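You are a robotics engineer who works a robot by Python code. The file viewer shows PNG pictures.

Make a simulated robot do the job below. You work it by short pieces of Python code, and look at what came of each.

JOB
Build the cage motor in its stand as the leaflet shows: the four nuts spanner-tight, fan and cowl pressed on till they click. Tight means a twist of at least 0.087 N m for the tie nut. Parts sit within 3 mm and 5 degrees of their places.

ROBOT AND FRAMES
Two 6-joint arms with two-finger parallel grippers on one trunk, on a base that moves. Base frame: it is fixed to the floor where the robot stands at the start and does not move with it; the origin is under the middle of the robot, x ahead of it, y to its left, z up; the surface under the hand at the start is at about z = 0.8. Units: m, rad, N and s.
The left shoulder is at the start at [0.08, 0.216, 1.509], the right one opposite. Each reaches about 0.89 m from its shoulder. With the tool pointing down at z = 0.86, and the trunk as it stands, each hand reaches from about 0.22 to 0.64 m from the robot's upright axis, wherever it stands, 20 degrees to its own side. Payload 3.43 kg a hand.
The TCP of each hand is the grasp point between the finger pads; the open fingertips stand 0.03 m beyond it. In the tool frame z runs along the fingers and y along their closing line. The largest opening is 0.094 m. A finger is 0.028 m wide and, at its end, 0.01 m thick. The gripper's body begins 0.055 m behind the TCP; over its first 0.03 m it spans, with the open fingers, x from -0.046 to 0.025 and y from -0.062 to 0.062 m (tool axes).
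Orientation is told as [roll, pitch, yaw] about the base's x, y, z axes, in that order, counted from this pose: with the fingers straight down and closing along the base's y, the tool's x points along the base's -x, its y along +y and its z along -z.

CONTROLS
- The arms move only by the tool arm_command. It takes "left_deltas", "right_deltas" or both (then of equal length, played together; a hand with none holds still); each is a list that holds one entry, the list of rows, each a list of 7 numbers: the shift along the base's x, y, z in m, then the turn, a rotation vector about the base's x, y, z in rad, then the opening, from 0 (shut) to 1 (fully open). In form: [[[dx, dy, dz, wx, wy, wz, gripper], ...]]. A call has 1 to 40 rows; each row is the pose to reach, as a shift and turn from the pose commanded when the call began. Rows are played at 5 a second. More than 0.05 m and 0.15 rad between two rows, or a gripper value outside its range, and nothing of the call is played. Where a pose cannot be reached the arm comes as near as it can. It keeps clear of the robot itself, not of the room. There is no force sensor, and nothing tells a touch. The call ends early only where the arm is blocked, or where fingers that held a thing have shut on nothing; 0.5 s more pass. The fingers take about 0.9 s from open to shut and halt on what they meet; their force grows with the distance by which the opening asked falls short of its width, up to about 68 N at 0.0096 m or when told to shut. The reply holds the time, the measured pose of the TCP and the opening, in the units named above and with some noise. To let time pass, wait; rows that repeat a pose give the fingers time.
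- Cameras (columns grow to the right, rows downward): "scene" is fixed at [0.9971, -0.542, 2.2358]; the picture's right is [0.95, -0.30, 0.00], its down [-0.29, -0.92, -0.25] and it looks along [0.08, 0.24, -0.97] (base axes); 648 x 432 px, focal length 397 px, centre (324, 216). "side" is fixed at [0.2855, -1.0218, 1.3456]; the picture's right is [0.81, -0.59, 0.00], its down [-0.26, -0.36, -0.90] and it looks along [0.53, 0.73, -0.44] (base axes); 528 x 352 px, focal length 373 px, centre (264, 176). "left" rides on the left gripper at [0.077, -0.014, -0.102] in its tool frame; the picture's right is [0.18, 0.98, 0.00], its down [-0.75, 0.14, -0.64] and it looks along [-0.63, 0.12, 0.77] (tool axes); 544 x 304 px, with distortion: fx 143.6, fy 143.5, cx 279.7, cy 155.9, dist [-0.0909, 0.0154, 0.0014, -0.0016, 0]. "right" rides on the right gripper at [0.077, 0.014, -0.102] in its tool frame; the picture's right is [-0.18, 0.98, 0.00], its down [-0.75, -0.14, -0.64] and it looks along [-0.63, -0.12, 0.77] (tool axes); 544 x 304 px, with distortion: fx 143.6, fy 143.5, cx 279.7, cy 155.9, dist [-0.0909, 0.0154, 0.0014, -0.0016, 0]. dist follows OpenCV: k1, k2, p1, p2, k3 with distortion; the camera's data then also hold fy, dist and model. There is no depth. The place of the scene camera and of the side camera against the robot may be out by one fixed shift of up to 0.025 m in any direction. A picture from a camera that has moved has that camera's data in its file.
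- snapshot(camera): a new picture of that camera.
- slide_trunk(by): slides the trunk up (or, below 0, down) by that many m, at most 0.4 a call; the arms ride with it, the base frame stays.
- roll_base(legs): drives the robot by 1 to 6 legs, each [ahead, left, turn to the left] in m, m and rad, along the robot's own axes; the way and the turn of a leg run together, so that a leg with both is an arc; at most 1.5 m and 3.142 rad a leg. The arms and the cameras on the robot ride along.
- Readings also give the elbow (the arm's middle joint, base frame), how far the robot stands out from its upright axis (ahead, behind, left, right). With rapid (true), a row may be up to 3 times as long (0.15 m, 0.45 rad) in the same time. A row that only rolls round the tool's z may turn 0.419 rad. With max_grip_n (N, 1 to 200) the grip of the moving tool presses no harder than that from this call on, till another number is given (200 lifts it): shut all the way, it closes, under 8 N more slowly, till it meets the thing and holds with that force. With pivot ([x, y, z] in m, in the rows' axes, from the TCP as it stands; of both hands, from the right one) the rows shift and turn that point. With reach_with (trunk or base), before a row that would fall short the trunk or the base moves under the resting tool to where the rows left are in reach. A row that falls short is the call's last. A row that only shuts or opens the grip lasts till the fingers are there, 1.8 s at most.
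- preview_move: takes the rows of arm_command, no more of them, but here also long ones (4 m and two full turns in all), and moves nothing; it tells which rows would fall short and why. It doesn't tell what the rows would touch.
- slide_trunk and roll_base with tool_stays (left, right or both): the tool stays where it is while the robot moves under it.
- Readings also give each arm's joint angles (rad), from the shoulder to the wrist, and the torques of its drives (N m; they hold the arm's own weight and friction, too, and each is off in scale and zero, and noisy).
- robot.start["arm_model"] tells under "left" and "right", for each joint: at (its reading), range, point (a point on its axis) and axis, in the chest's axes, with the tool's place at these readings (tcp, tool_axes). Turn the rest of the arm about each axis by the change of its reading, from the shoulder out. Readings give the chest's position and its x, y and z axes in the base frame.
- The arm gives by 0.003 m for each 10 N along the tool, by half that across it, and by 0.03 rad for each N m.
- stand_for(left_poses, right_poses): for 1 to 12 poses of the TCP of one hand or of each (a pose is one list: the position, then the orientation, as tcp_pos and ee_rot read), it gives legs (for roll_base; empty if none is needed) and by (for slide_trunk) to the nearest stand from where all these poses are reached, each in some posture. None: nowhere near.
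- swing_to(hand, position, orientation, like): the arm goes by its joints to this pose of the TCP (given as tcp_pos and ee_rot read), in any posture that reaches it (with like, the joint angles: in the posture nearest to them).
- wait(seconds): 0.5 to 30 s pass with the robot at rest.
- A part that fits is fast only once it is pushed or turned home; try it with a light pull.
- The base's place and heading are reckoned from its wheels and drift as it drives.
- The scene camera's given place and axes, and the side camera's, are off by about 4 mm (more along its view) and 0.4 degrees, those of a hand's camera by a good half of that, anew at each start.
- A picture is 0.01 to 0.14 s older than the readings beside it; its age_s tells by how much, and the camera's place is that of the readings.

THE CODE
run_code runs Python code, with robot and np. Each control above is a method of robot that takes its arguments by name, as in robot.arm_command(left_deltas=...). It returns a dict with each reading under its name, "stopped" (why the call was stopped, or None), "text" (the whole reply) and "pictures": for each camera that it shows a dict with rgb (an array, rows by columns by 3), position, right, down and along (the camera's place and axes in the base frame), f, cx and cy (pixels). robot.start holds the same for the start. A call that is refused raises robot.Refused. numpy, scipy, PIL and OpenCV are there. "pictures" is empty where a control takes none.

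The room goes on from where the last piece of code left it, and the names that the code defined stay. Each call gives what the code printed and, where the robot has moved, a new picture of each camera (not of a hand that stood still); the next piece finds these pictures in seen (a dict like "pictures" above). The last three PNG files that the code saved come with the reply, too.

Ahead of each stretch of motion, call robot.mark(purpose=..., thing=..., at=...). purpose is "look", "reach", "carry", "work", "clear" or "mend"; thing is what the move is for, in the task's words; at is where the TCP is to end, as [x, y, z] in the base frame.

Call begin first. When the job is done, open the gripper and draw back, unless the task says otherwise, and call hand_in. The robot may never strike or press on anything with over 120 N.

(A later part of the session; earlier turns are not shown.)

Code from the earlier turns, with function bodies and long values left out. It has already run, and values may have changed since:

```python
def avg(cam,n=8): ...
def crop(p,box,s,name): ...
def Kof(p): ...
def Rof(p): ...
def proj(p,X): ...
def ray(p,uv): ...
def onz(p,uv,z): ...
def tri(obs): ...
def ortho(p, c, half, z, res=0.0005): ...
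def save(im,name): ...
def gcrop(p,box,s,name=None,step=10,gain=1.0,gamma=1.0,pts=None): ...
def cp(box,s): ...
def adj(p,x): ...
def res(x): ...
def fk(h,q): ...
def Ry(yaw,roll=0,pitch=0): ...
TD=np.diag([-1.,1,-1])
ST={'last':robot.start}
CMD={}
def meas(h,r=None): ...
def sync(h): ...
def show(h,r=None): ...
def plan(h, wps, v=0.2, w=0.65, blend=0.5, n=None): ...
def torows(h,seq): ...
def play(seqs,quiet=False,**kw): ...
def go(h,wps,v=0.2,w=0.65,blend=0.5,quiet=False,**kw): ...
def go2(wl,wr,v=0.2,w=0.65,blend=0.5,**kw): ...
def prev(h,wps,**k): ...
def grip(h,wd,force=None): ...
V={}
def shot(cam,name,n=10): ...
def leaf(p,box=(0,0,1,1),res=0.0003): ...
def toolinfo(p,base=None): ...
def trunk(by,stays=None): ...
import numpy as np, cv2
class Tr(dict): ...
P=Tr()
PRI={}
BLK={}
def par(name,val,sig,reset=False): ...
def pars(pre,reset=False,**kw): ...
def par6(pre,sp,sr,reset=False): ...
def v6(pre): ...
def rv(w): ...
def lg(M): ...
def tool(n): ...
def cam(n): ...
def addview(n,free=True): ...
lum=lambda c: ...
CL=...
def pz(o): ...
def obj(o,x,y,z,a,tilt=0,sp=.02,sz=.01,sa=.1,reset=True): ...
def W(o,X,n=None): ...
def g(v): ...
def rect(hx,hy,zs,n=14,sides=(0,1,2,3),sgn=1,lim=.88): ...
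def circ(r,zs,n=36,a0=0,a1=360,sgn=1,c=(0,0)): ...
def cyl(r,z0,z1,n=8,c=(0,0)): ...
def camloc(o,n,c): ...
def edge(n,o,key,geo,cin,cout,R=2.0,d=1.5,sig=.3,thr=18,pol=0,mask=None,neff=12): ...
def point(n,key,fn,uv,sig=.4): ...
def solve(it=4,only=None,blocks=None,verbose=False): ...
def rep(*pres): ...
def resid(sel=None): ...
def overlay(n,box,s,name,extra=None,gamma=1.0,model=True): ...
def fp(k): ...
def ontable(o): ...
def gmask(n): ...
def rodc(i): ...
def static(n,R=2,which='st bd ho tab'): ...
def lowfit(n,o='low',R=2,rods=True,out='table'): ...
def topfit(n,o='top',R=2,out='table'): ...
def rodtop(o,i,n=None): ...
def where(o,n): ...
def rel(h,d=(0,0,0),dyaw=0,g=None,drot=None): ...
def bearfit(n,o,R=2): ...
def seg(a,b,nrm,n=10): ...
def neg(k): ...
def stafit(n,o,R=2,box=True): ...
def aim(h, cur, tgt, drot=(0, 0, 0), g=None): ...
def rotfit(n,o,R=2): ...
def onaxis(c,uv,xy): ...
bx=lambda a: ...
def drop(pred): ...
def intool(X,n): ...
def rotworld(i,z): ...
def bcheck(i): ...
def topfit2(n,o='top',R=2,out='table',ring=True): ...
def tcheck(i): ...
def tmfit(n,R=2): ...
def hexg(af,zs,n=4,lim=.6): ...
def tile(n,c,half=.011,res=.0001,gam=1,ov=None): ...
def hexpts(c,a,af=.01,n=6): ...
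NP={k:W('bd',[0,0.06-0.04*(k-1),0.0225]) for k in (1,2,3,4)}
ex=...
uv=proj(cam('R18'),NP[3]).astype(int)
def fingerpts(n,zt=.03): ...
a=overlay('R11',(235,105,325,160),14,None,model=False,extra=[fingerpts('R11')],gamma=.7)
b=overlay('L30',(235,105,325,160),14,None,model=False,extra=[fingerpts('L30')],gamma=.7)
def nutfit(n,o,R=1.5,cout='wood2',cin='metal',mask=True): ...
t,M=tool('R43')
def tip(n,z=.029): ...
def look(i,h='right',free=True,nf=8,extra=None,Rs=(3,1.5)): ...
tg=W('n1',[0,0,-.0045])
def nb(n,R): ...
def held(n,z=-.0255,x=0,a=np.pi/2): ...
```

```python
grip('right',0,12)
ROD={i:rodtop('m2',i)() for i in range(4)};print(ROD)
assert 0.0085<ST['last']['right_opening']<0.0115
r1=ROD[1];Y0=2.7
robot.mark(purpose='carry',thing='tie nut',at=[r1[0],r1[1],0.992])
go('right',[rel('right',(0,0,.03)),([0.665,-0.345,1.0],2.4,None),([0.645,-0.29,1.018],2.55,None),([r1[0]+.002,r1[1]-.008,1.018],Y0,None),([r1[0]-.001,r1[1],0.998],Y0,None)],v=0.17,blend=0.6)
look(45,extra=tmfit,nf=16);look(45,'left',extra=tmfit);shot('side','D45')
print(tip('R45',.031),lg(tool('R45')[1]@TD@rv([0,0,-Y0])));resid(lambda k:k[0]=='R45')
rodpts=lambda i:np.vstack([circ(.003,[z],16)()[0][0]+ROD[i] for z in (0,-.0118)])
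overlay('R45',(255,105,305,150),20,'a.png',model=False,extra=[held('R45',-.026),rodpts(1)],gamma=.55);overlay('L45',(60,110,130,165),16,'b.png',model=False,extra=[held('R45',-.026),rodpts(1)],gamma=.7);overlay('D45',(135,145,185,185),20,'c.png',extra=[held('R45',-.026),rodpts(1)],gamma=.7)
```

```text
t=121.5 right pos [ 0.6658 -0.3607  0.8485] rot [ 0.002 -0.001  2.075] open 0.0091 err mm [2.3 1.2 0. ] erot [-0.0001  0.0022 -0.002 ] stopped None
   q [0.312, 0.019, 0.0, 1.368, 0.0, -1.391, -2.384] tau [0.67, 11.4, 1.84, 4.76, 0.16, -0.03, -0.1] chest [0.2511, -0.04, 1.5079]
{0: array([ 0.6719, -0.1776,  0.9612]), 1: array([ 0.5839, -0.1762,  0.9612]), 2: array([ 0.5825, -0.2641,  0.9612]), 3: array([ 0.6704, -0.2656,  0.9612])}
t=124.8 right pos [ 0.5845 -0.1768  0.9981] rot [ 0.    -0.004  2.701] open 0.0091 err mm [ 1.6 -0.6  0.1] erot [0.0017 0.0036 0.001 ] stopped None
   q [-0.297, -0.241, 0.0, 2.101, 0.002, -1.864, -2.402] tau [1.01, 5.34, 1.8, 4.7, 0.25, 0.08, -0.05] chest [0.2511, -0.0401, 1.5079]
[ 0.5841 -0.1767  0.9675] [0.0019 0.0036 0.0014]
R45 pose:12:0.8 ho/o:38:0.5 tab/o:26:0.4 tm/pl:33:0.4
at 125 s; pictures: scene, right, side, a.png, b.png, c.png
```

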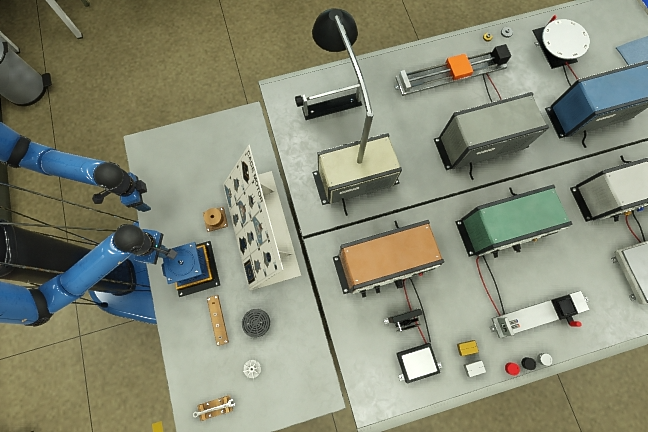

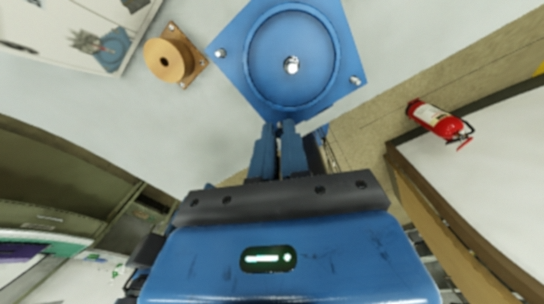

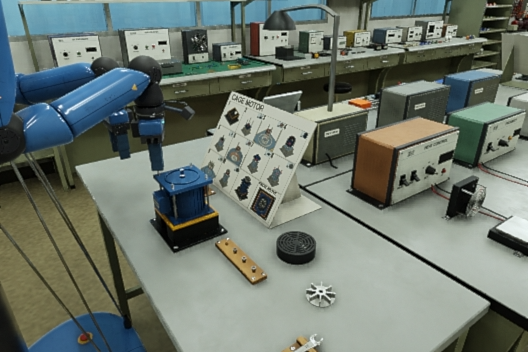

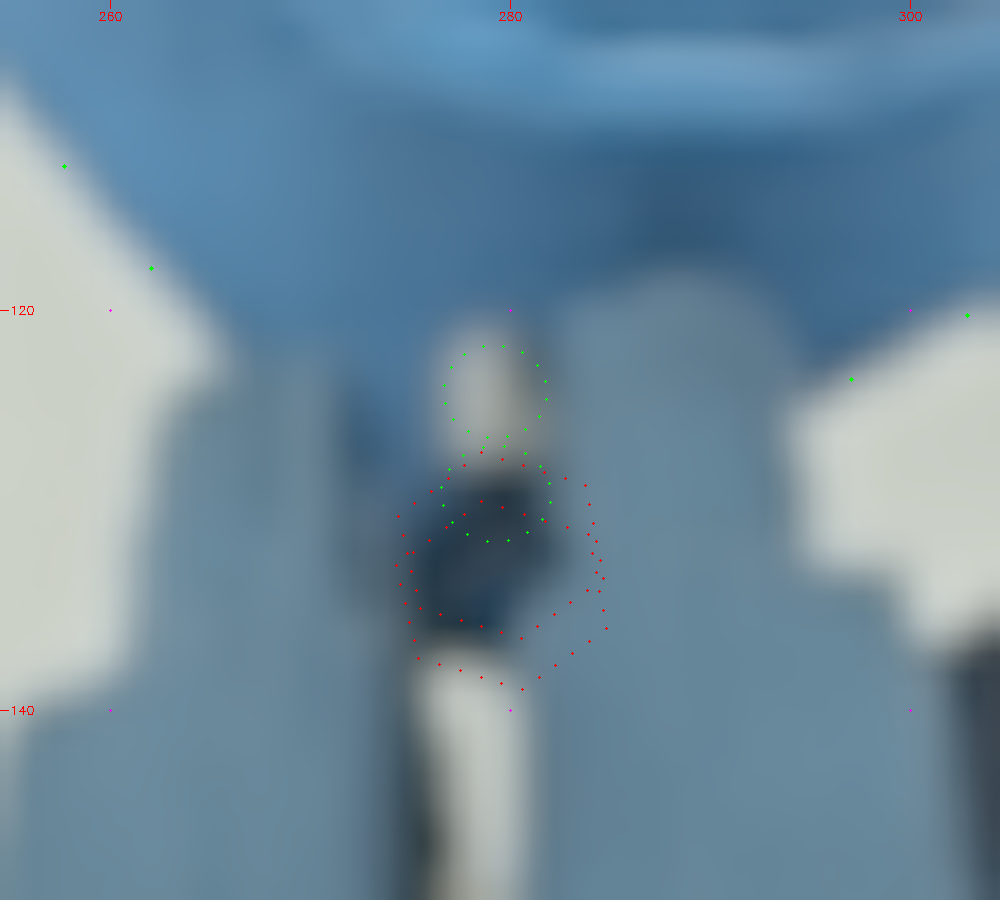

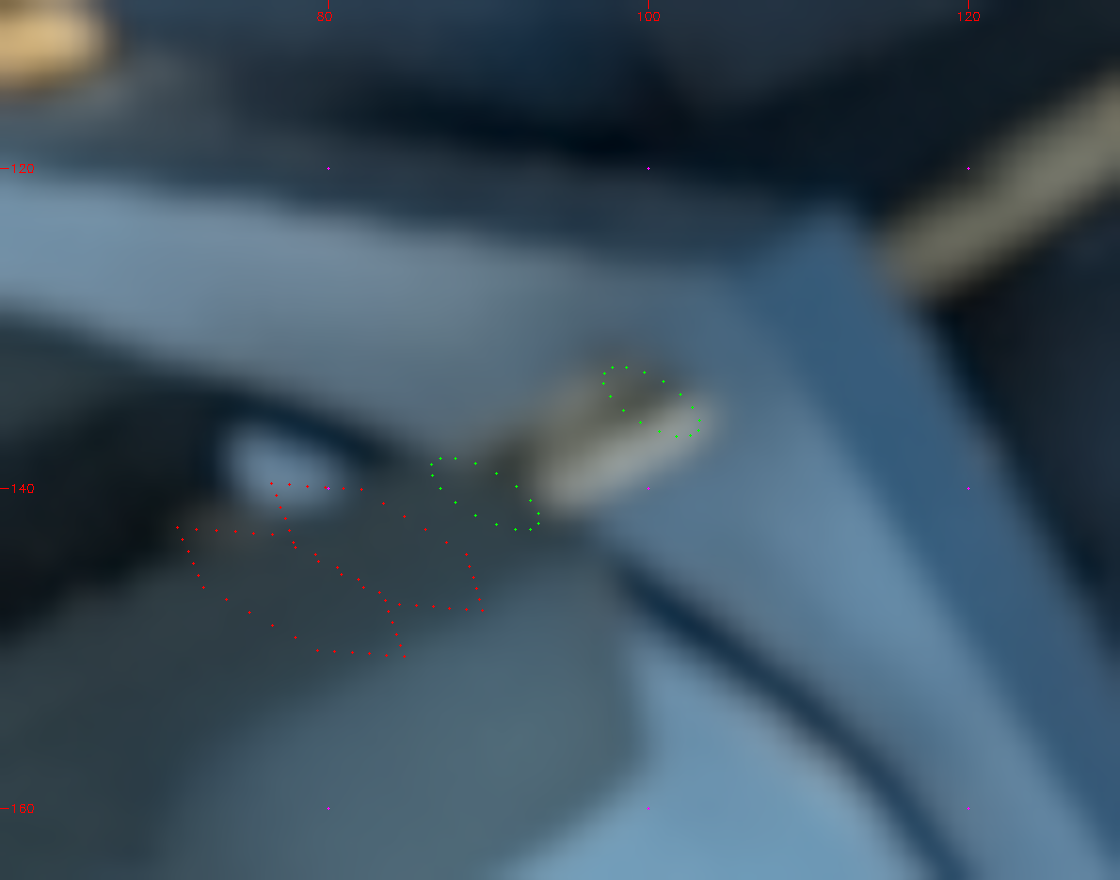

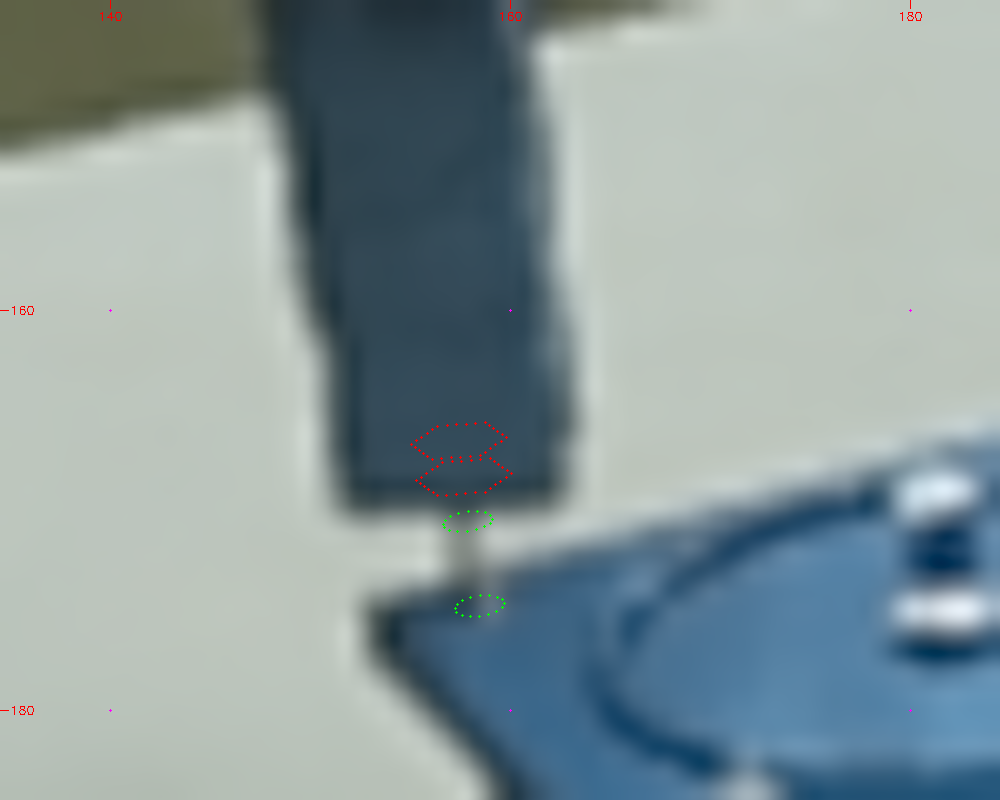

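```python
solve(2);rep('he_right','m2','tm');ROD={i:rodtop('m2',i)() for i in range(4)};r1=ROD[1]
cur=tip('R45',.031);print(cur,r1)
go('right',[aim('right',cur,r1+[0,0,.003]),aim('right',cur,r1+[0,0,-.002])],v=0.012)
look(46,extra=tmfit,nf=16,free=False);print(tip('R46',.031)-r1)
overlay('R46',(255,105,305,150),20,'a.png',model=False,extra=[held('R46',-.026),rodpts(1)],gamma=.55)
```

```text
he_right 0=1.2(0.2) 1=0.3(0.2) 2=2.5(0.7) 3=-0.8(0.4) 4=-2.3(0.8) 5=1.8(0.5)
m2 x=627.2(0.2) y=-220.9(0.1) z=849.3(0.7) a=-16.0(1.8)
tm x=627.3(0.2) y=-220.8(0.2) z=929.9(0.7) a=-13.5(2.4) rx=-1.3(2.9) ry=1.1(3.0)
[ 0.5841 -0.1767  0.9675] [ 0.584  -0.1762  0.9612]
t=126.3 right pos [ 0.5838 -0.1764  0.9884] rot [ 0.    -0.004  2.701] open 0.0091 err mm [ 1.  -0.6 -1.4] erot [0.0017 0.0036 0.001 ] stopped None
   q [-0.297, -0.244, 0.0, 2.077, 0.003, -1.834, -2.4] tau [0.8, 5.18, 2.03, 4.89, 0.12, 0.08, -0.1] chest [0.2511, -0.04, 1.5079]
[-0.0001  0.0001 -0.0026]
at 126 s; pictures: scene, right, side, a.png
```

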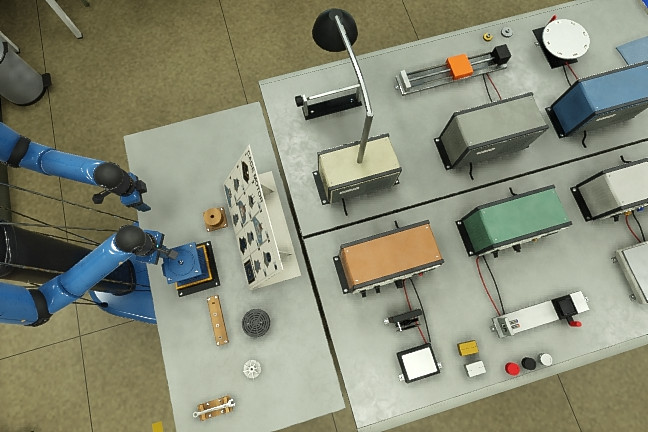

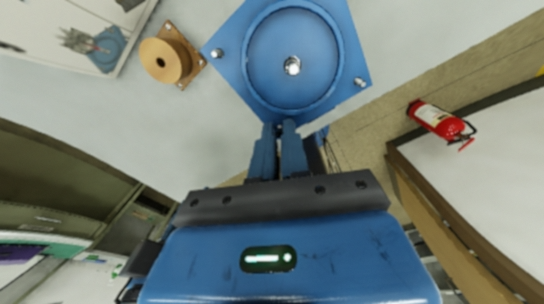

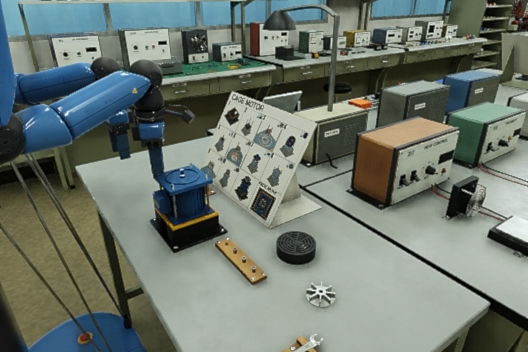

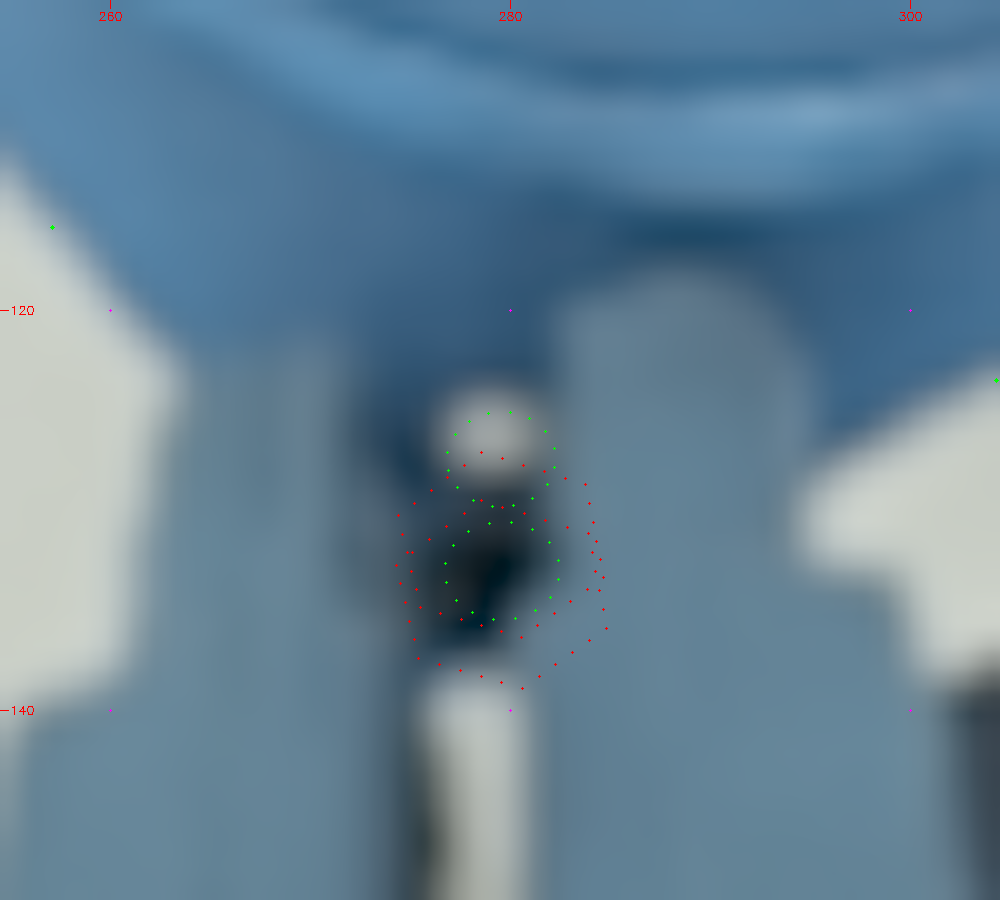

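```python
go('right',[rel('right',(0,0,-.002))],v=0.008)
look(47,extra=tmfit,nf=16,free=False);print(tip('R47',.031)-r1)
overlay('R47',(255,105,305,150),20,'a.png',model=False,extra=[held('R47',-.026),rodpts(1)],gamma=.55)
```

```text
t=127.0 right pos [ 0.5851 -0.1766  0.9883] rot [ 0.    -0.004  2.701] open 0.0091 err mm [ 2.3 -0.8  0.5] erot [0.0017 0.0036 0.001 ] stopped None
   q [-0.297, -0.244, 0.0, 2.073, 0.003, -1.831, -2.4] tau [0.61, 5.39, 1.94, 4.81, 0.12, 0.06, -0.08] chest [0.2511, -0.04, 1.5079]
[-0.0001 -0.     -0.0038]
at 127 s; pictures: scene, side, a.png
```

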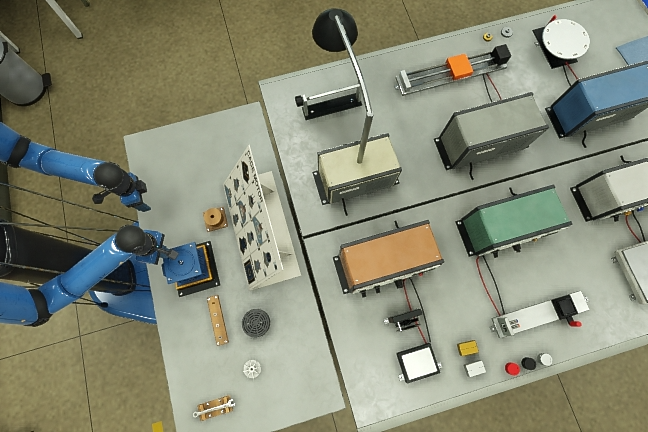

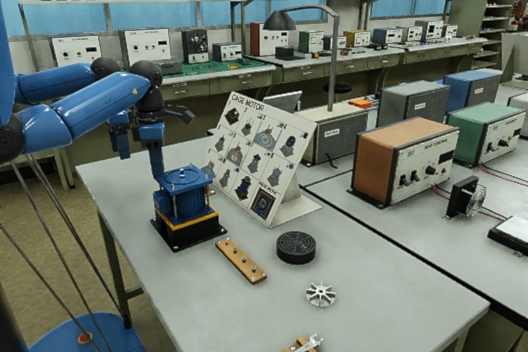

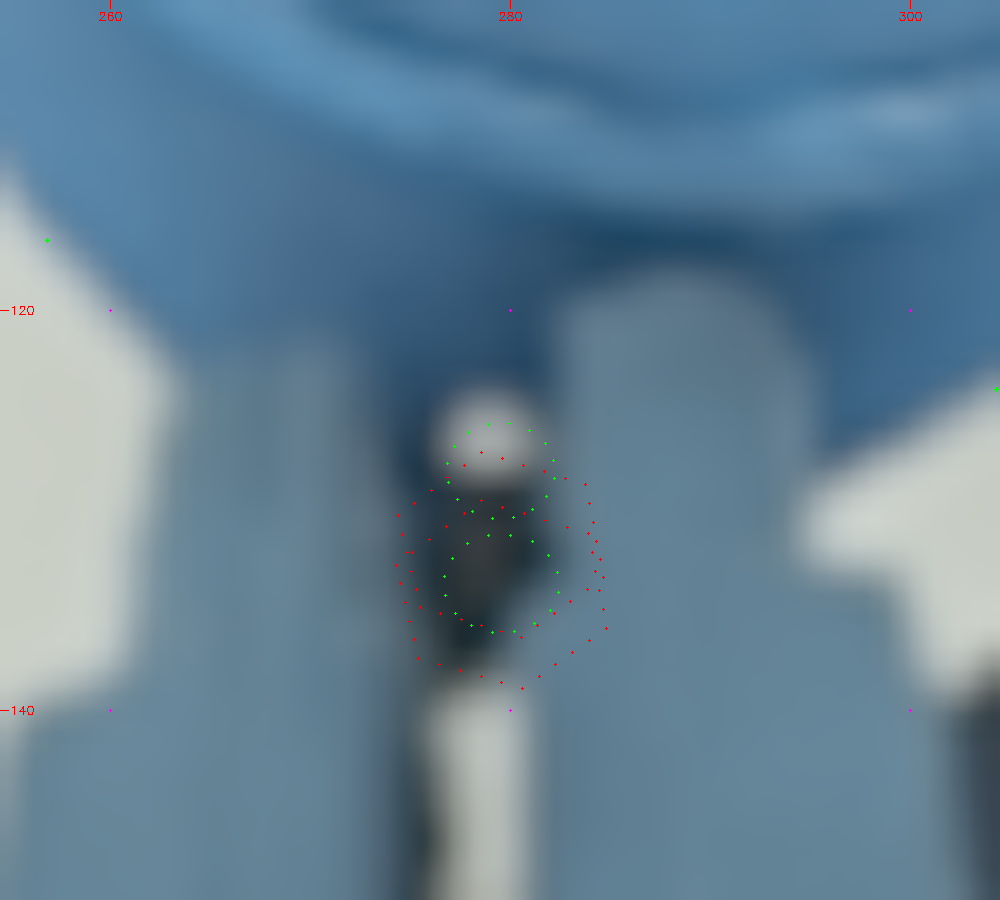

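```python
go('right',[rel('right',(0,0,-.003))],v=0.008)
look(48,extra=tmfit,nf=16,free=False);print(tip('R48',.031)-r1);look(48,'left',extra=tmfit,nf=16)
overlay('R48',(255,105,305,150),20,'a.png',model=False,extra=[held('R48',-.026),rodpts(1)],gamma=.55);overlay('L48',(60,110,130,165),16,'b.png',model=False,extra=[held('R48',-.026),rodpts(1)],gamma=.6)
```

```text
t=128.1 right pos [ 0.5836 -0.1765  0.9845] rot [ 0.    -0.004  2.701] open 0.0091 err mm [ 0.8 -0.7 -0.3] erot [0.0017 0.0036 0.001 ] stopped None
   q [-0.298, -0.244, 0.0, 2.063, 0.003, -1.82, -2.4] tau [0.14, 6.62, 1.77, 4.79, 0.05, 0.05, -0.03] chest [0.2508, -0.04, 1.5079]
[-0.      0.0002 -0.007 ]
at 128 s; pictures: scene, right, side, a.png, b.png
```

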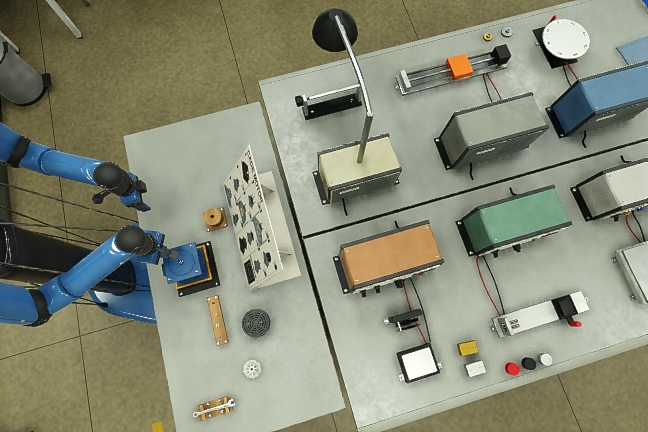

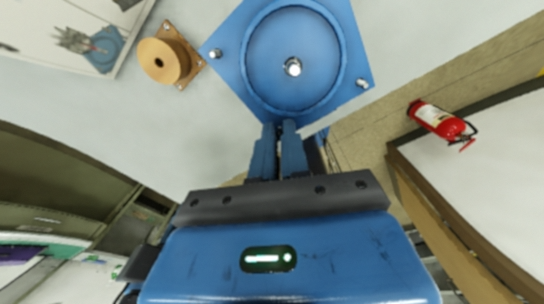

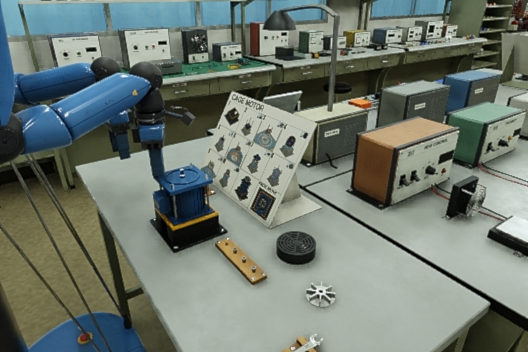

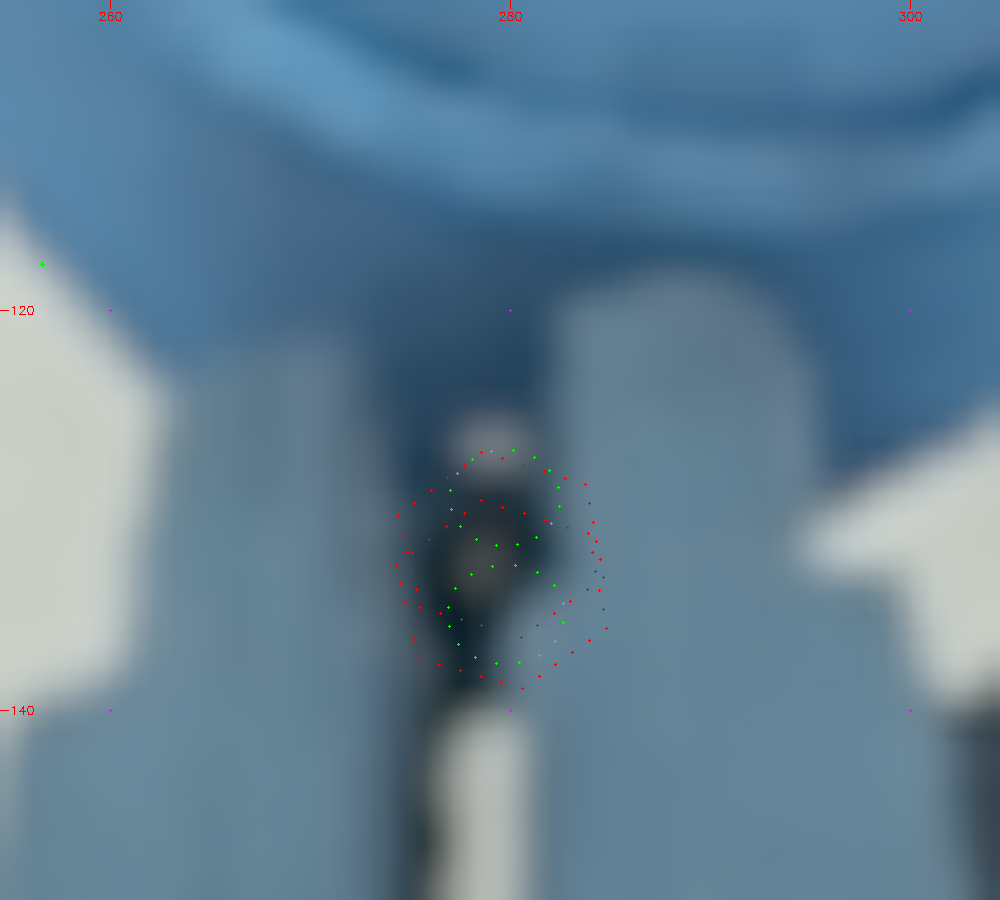

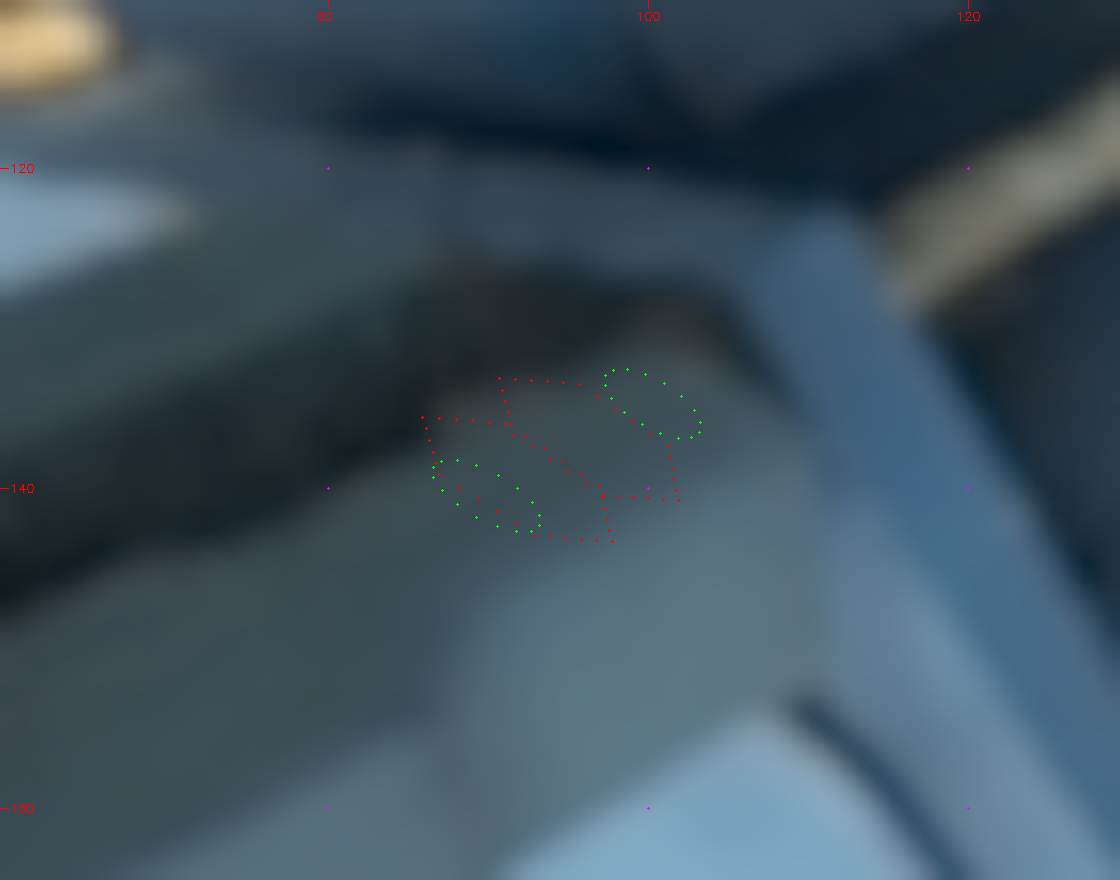

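```python
def eccpose(i,yaw,z,e):
    # TCP pose with rod i at distance e along the hand's forward direction
    return np.array([ROD[i][0]-e*np.cos(yaw)-OFF[0],ROD[i][1]-e*np.sin(yaw)-OFF[1],z])
OFF=np.array([0.0012,-0.0002])
def inward(i): return np.arctan2(P['m2.y']-ROD[i][1],P['m2.x']-ROD[i][0])
def clearance(e,op,rel_yaw):
    X=np.vstack([rect(.014,.005,[0],n=12,lim=1)()[0][0]+[-e,s*(op/2+.005),0] for s in (1,-1)])@rv([0,0,rel_yaw]).T
    return np.hypot(X[:,0]-.0622,X[:,1]).min()-.044
for e in (.008,.009,.010,.011):
    print(e,[[round(1e3*clearance(e,op,np.radians(a)),1) for a in (0,45,60,70,80,90,95,100,105,120)] for op in (.01,.015)])
robot.mark(purpose='reach',thing='tie nut',at=list(eccpose(1,inward(1)+np.pi/2,0.981,.01)))
play({'right':[(CMD['right'][0],CMD['right'][1],0.018/0.094)]})
look(49,extra=tmfit,nf=16)
ya=inward(1)+np.pi/2
go('right',[rel('right',(0,0,.004),-.2),(eccpose(1,ya,0.994,.01),ya,None)],w=0.68,v=.05,blend=.3)
look(50,extra=tmfit,nf=20);look(50,'left',extra=tmfit,nf=20);shot('side','D50',20)
def nutpts(i,h,a): return np.vstack([hexpts(np.r_[ROD[i][:2],0.9492+h+dz],a) for dz in (0,.005)])
for n,b,s,f in [('R50',(255,115,305,160),20,'a.png'),('L50',(70,115,125,160),20,'b.png'),('D50',(135,150,185,190),20,'c.png')]:
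    overlay(n,b,s,f,model=False,extra=[nutpts(1,.002,2.7+np.pi/2),rodpts(1)],gamma=.6)
```

```text
0.008 [[np.float64(12.4), np.float64(3.8), np.float64(2.3), np.float64(2.1), np.float64(2.5), np.float64(3.2), np.float64(3.0), np.float64(2.3), np.float64(1.1), np.float64(-4.1)], [np.float64(12.7), np.float64(2.3), np.float64(0.2), np.float64(-0.3), np.float64(0.0), np.float64(0.7), np.float64(0.5), np.float64(-0.2), np.float64(-1.4), np.float64(-6.5)]]
0.009 [[np.float64(13.4), np.float64(4.6), np.float64(2.8), np.float64(2.4), np.float64(2.6), np.float64(3.2), np.float64(3.0), np.float64(2.3), np.float64(1.1), np.float64(-4.3)], [np.float64(13.7), np.float64(3.1), np.float64(0.8), np.float64(0.1), np.float64(0.1), np.float64(0.7), np.float64(0.5), np.float64(-0.2), np.float64(-1.4), np.float64(-6.7)]]
0.01 [[np.float64(14.4), np.float64(5.4), np.float64(3.4), np.float64(2.8), np.float64(2.8), np.float64(3.2), np.float64(3.0), np.float64(2.3), np.float64(1.1), np.float64(-4.5)], [np.float64(14.7), np.float64(4.0), np.float64(1.4), np.float64(0.4), np.float64(0.3), np.float64(0.7), np.float64(0.5), np.float64(-0.2), np.float64(-1.4), np.float64(-6.9)]]
0.011 [[np.float64(15.4), np.float64(6.2), np.float64(4.0), np.float64(3.1), np.float64(2.9), np.float64(3.2), np.float64(3.0), np.float64(2.3), np.float64(1.1), np.float64(-4.7)], [np.float64(15.7), np.float64(4.8), np.float64(2.0), np.float64(0.8), np.float64(0.4), np.float64(0.7), np.float64(0.5), np.float64(-0.2), np.float64(-1.4), np.float64(-7.1)]]
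t=128.9 right pos [ 0.5839 -0.1765  0.9842] rot [ 0.    -0.004  2.701] open 0.018 err mm [ 1.1 -0.7 -0.6] erot [0.0017 0.0036 0.001 ] stopped None
   q [-0.298, -0.244, 0.0, 2.063, 0.003, -1.82, -2.4] tau [0.81, 5.88, 2.04, 5.2, 0.11, 0.0, -0.08] chest [0.2512, -0.04, 1.5079]
t=132.4 right pos [ 0.5777 -0.1832  0.9931] rot [0.001 0.004 0.77 ] open 0.018 err mm [ 2.1 -0.2 -0.9] erot [-0.0021  0.0036  0.0006] stopped None
   q [-0.284, -0.265, 0.0, 2.107, -0.002, -1.843, -0.483] tau [0.45, 5.04, 1.89, 4.59, 0.19, 0.02, -0.1] chest [0.2512, -0.04, 1.5079]
at 132 s; pictures: scene, right, side, a.png, b.png, c.png
```

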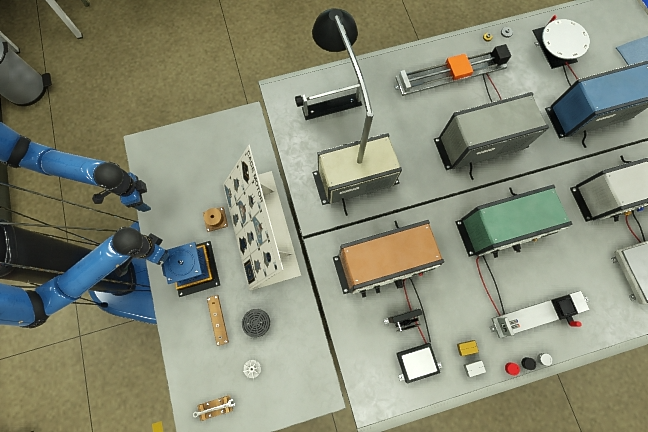

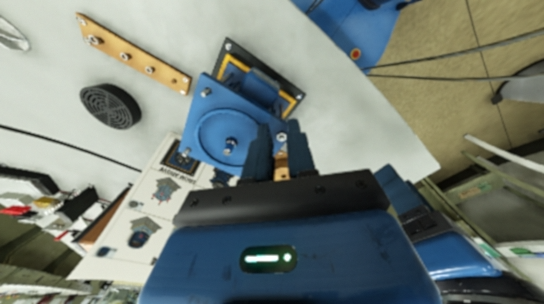

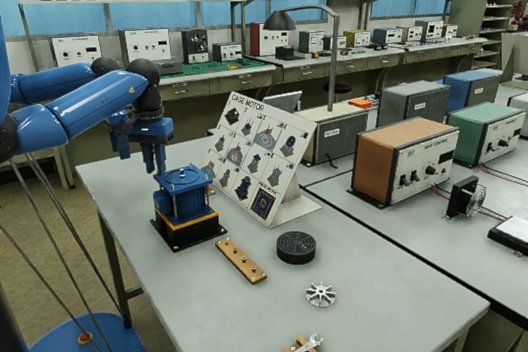

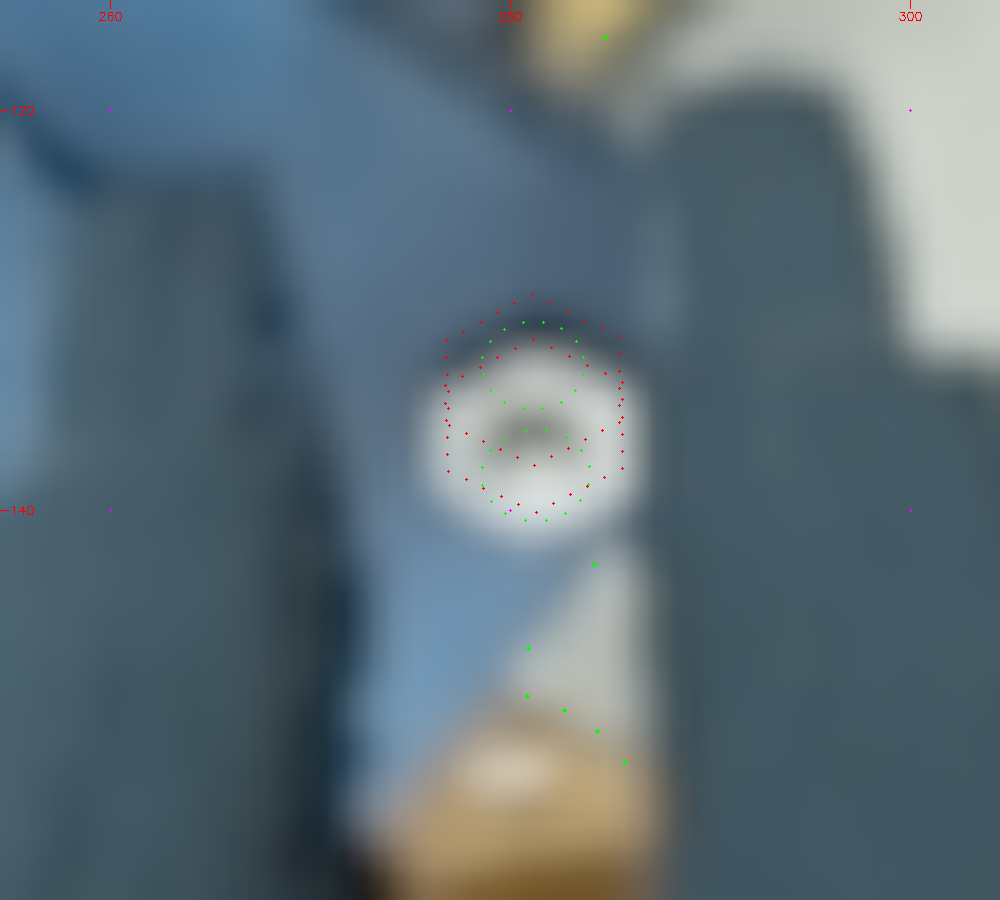

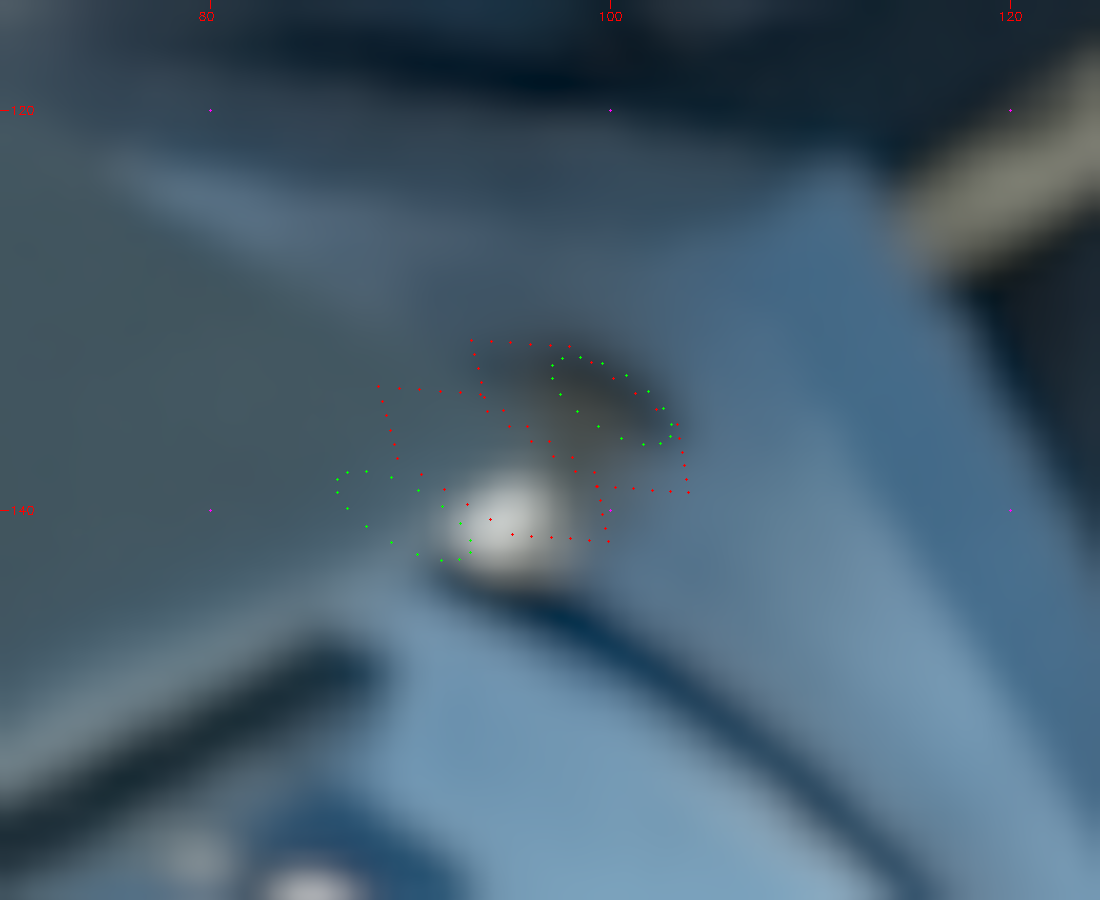

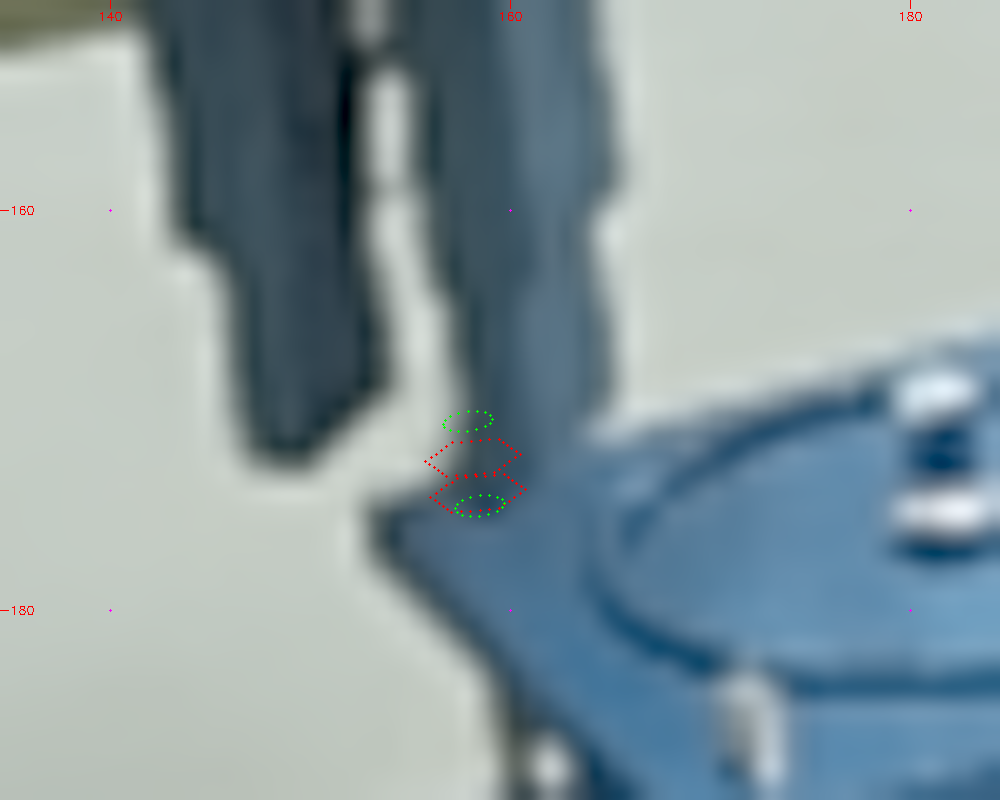

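```python
solve(2);ROD={i:rodtop('m2',i)() for i in range(4)};ZP=P['tm.z']+P['dtop.z1'];print('plate',ZP)
def nutmeas(n,i,h0,a0,verbose=True):
    o=f'q{n}_{i}';obj(o,ROD[i][0],ROD[i][1],ZP+h0+.005,a0,sp=.00015,sz=.004,sa=.15)
    for R in (2,1.5,1.2):
        edge(n,o,'hex',hexg('dn.af',[0],n=6,lim=.75),'white','any',pol=-1,R=R,d=1.3,neff=20)
        solve(2,only=lambda a:a.startswith(o+'.'),blocks=lambda k:k[0]==n)
    rep(o);resid(lambda k:k[1]==o);h=P[o+'.z']-.005-ZP;print('gap mm',h*1e3,'flat angle deg',np.degrees(P[o+'.a'])%60,'expected',np.degrees(a0)%60);drop(lambda k:k[1]==o)
    return h,P[o+'.a']
h,a=nutmeas('R50',1,.0045,2.7+np.pi/2)
save(np.hstack([tile(n,np.r_[ROD[1][:2],ZP+h+.005],.012,.00005,.6,hexpts(np.r_[ROD[1][:2],0],a)) for n in ['R49','R50']]),'a.png')
overlay('L50',(70,115,125,160),20,'b.png',model=False,extra=[nutpts(1,h,a),rodpts(1)],gamma=.6)
```

```text
plate 0.9492152411271597
qR50_1 x=584.2(0.1) y=-176.4(0.1) z=958.5(0.3) a=4273.5(55.4)
R50 qR50_1/hex:36:0.6
gap mm 4.262142815361414 flat angle deg 4.851761171472873 expected 4.6986046853222945
at 132 s; pictures: a.png, b.png
```

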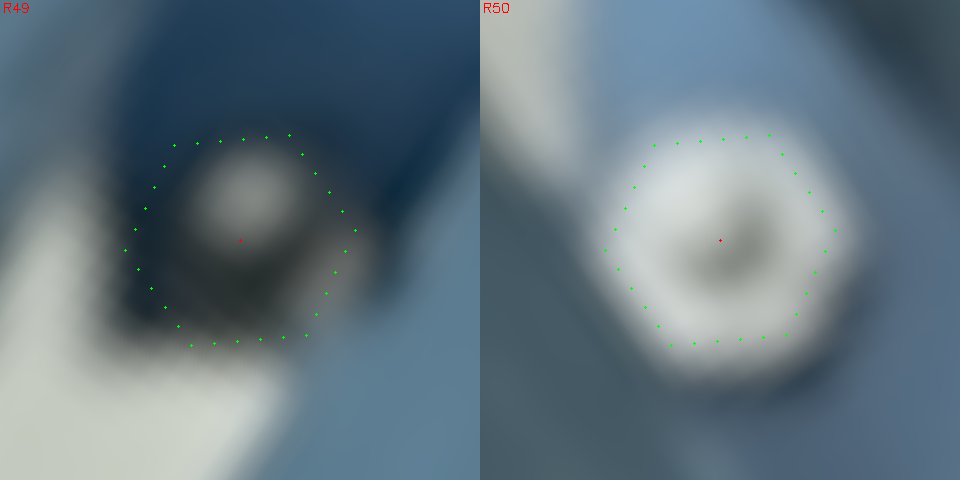

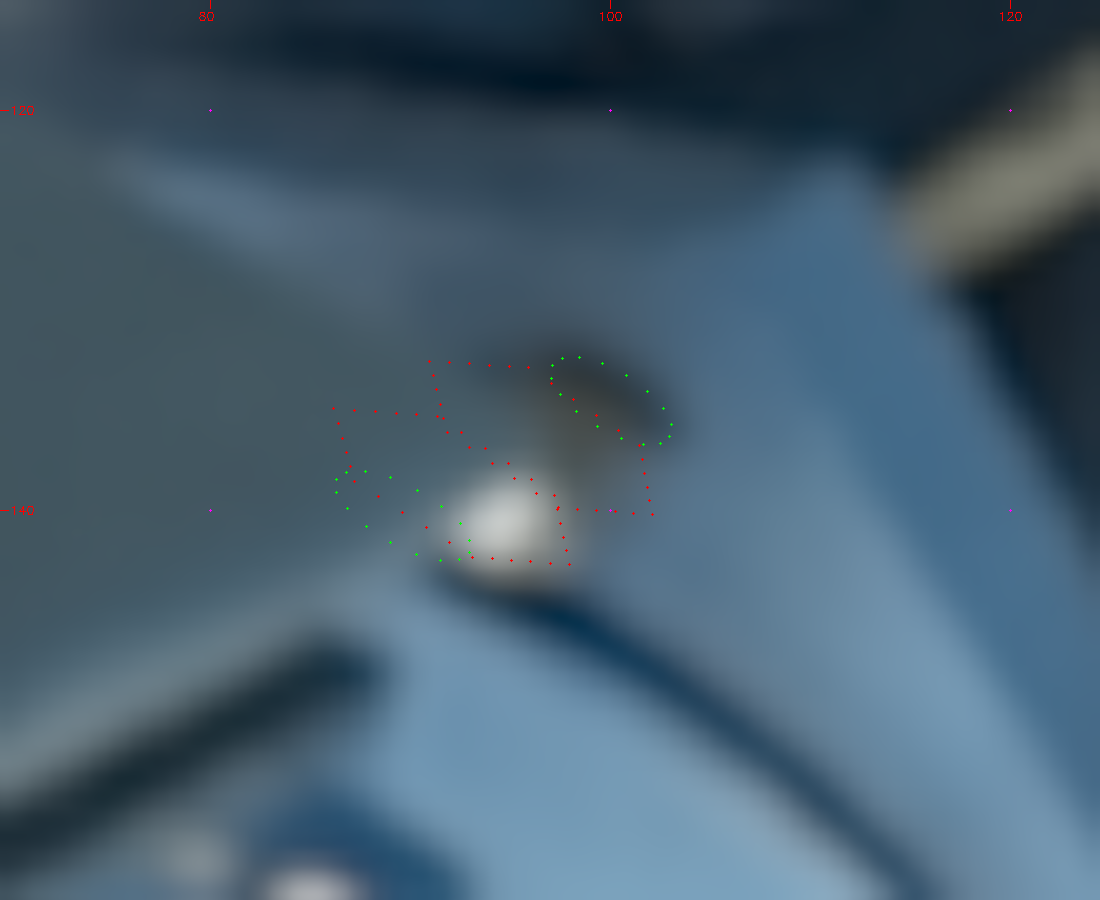

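```python
for n in ['R45','R46','R48','R49','R50']: print(n,(tip(n,.03)+[0,0,.03]-V[n]['cmd'][0])*1e3)
OFF=np.mean([(tip(n,.03)-V[n]['cmd'][0])[:2] for n in ['R48','R49','R50']],0)
E=0.0095
def smooth(N,ramp=2):
    v=np.minimum(np.minimum(np.arange(1,N+1),np.arange(N,0,-1))/(ramp+1),1);return np.cumsum(v)/v.sum()
def arc(i,y0,y1,z0,z1,g,step=0.145,e=None,lift=0,g1=None):
    e=E if e is None else e;N=int(np.ceil(abs(y1-y0)/step))+2;s=smooth(N);u=np.arange(1,N+1)/N
    zz=z0+(z1-z0)*s
    return [(eccpose(i,y0+(y1-y0)*a,z,e),Ry(y0+(y1-y0)*a),g/0.094) for a,z in zip(s,zz)]
y0=2.7-2*np.pi/3;y1=inward(1)-np.pi/2;z0=0.9832
robot.mark(purpose='work',thing='tie nut',at=list(eccpose(1,y1,z0,E)))
go('right',[(eccpose(1,y0,z0+.006,E),y0,0.015),(eccpose(1,y0,z0,E),y0,None)],v=.03,blend=.3,quiet=True)
grip('right',0,8)
look(51,extra=tmfit);print(intool(np.r_[ROD[1][:2],.956],'R51'))
play({'right':arc(1,y0,y1,z0-.0005,z0-.001,0)})
look(52,extra=tmfit,free=False);print(intool(np.r_[ROD[1][:2],.956],'R52'))
go('right',[rel('right',(0,0,.0025))],v=.01,blend=.2)
look(53,extra=tmfit,free=False);print(intool(np.r_[ROD[1][:2],.956],'R53'));look(53,'left',extra=tmfit,nf=16)
save(np.hstack([overlay(n,(262,122,302,162),12,None,model=False,extra=[rodpts(1)],gamma=.55) for n in ['R51','R52','R53']]),'a.png')
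overlay('L53',(70,115,125,160),20,'b.png',model=False,extra=[nutpts(1,.0038,y1+np.pi/2),rodpts(1)],gamma=.6)
```

```text
R45 [ 1.2773 -0.6458  0.3203]
R46 [ 1.2058 -0.5866 -0.3061]
R48 [ 1.2514 -0.4141  0.3235]
R49 [ 1.5685 -0.2601  0.006 ]
R50 [ 1.7956 -0.0105 -0.3164]
t=134.3 right pos [ 0.5764 -0.1816  0.9832] rot [-0.003  0.004  0.605] open 0.0097 err mm [ 1.6 -0.1  0. ] erot [-0.0047  0.0016 -0.0006] stopped None
   q [-0.291, -0.271, 0.0, 2.077, -0.002, -1.81, -0.311] tau [0.64, 6.27, 1.7, 5.26, 0.05, -0.01, -0.07] chest [0.2512, -0.0401, 1.5078]
[ 0.0093 -0.0001 -0.027 ]
t=139.2 right pos [ 0.5916 -0.1693  0.9814] rot [ 0.001 -0.003 -2.372] open 0.0097 err mm [ 2.2  0.2 -0.8] erot [-0.0028  0.0015  0.0001] stopped None
   q [-0.318, -0.223, 0.0, 2.037, -0.002, -1.815, 2.691] tau [0.78, 6.56, 1.9, 4.62, 0.51, -0.07, -0.05] chest [0.2513, -0.0403, 1.5079]
[ 0.0095  0.0003 -0.0264]
t=139.8 right pos [ 0.5917 -0.1693  0.9815] rot [-0.001 -0.004 -2.368] open 0.0097 err mm [ 2.3  0.2 -3.2] erot [-0.0021  0.0036  0.0041] stopped None
   q [-0.316, -0.223, 0.0, 2.037, 0.0, -1.817, 2.688] tau [1.54, 7.48, 1.9, 6.52, 0.2, 0.1, -0.12] chest [0.2517, -0.04, 1.5077]
[ 0.0094  0.0002 -0.0263]
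at 140 s; pictures: scene, right, side, a.png, b.png
```

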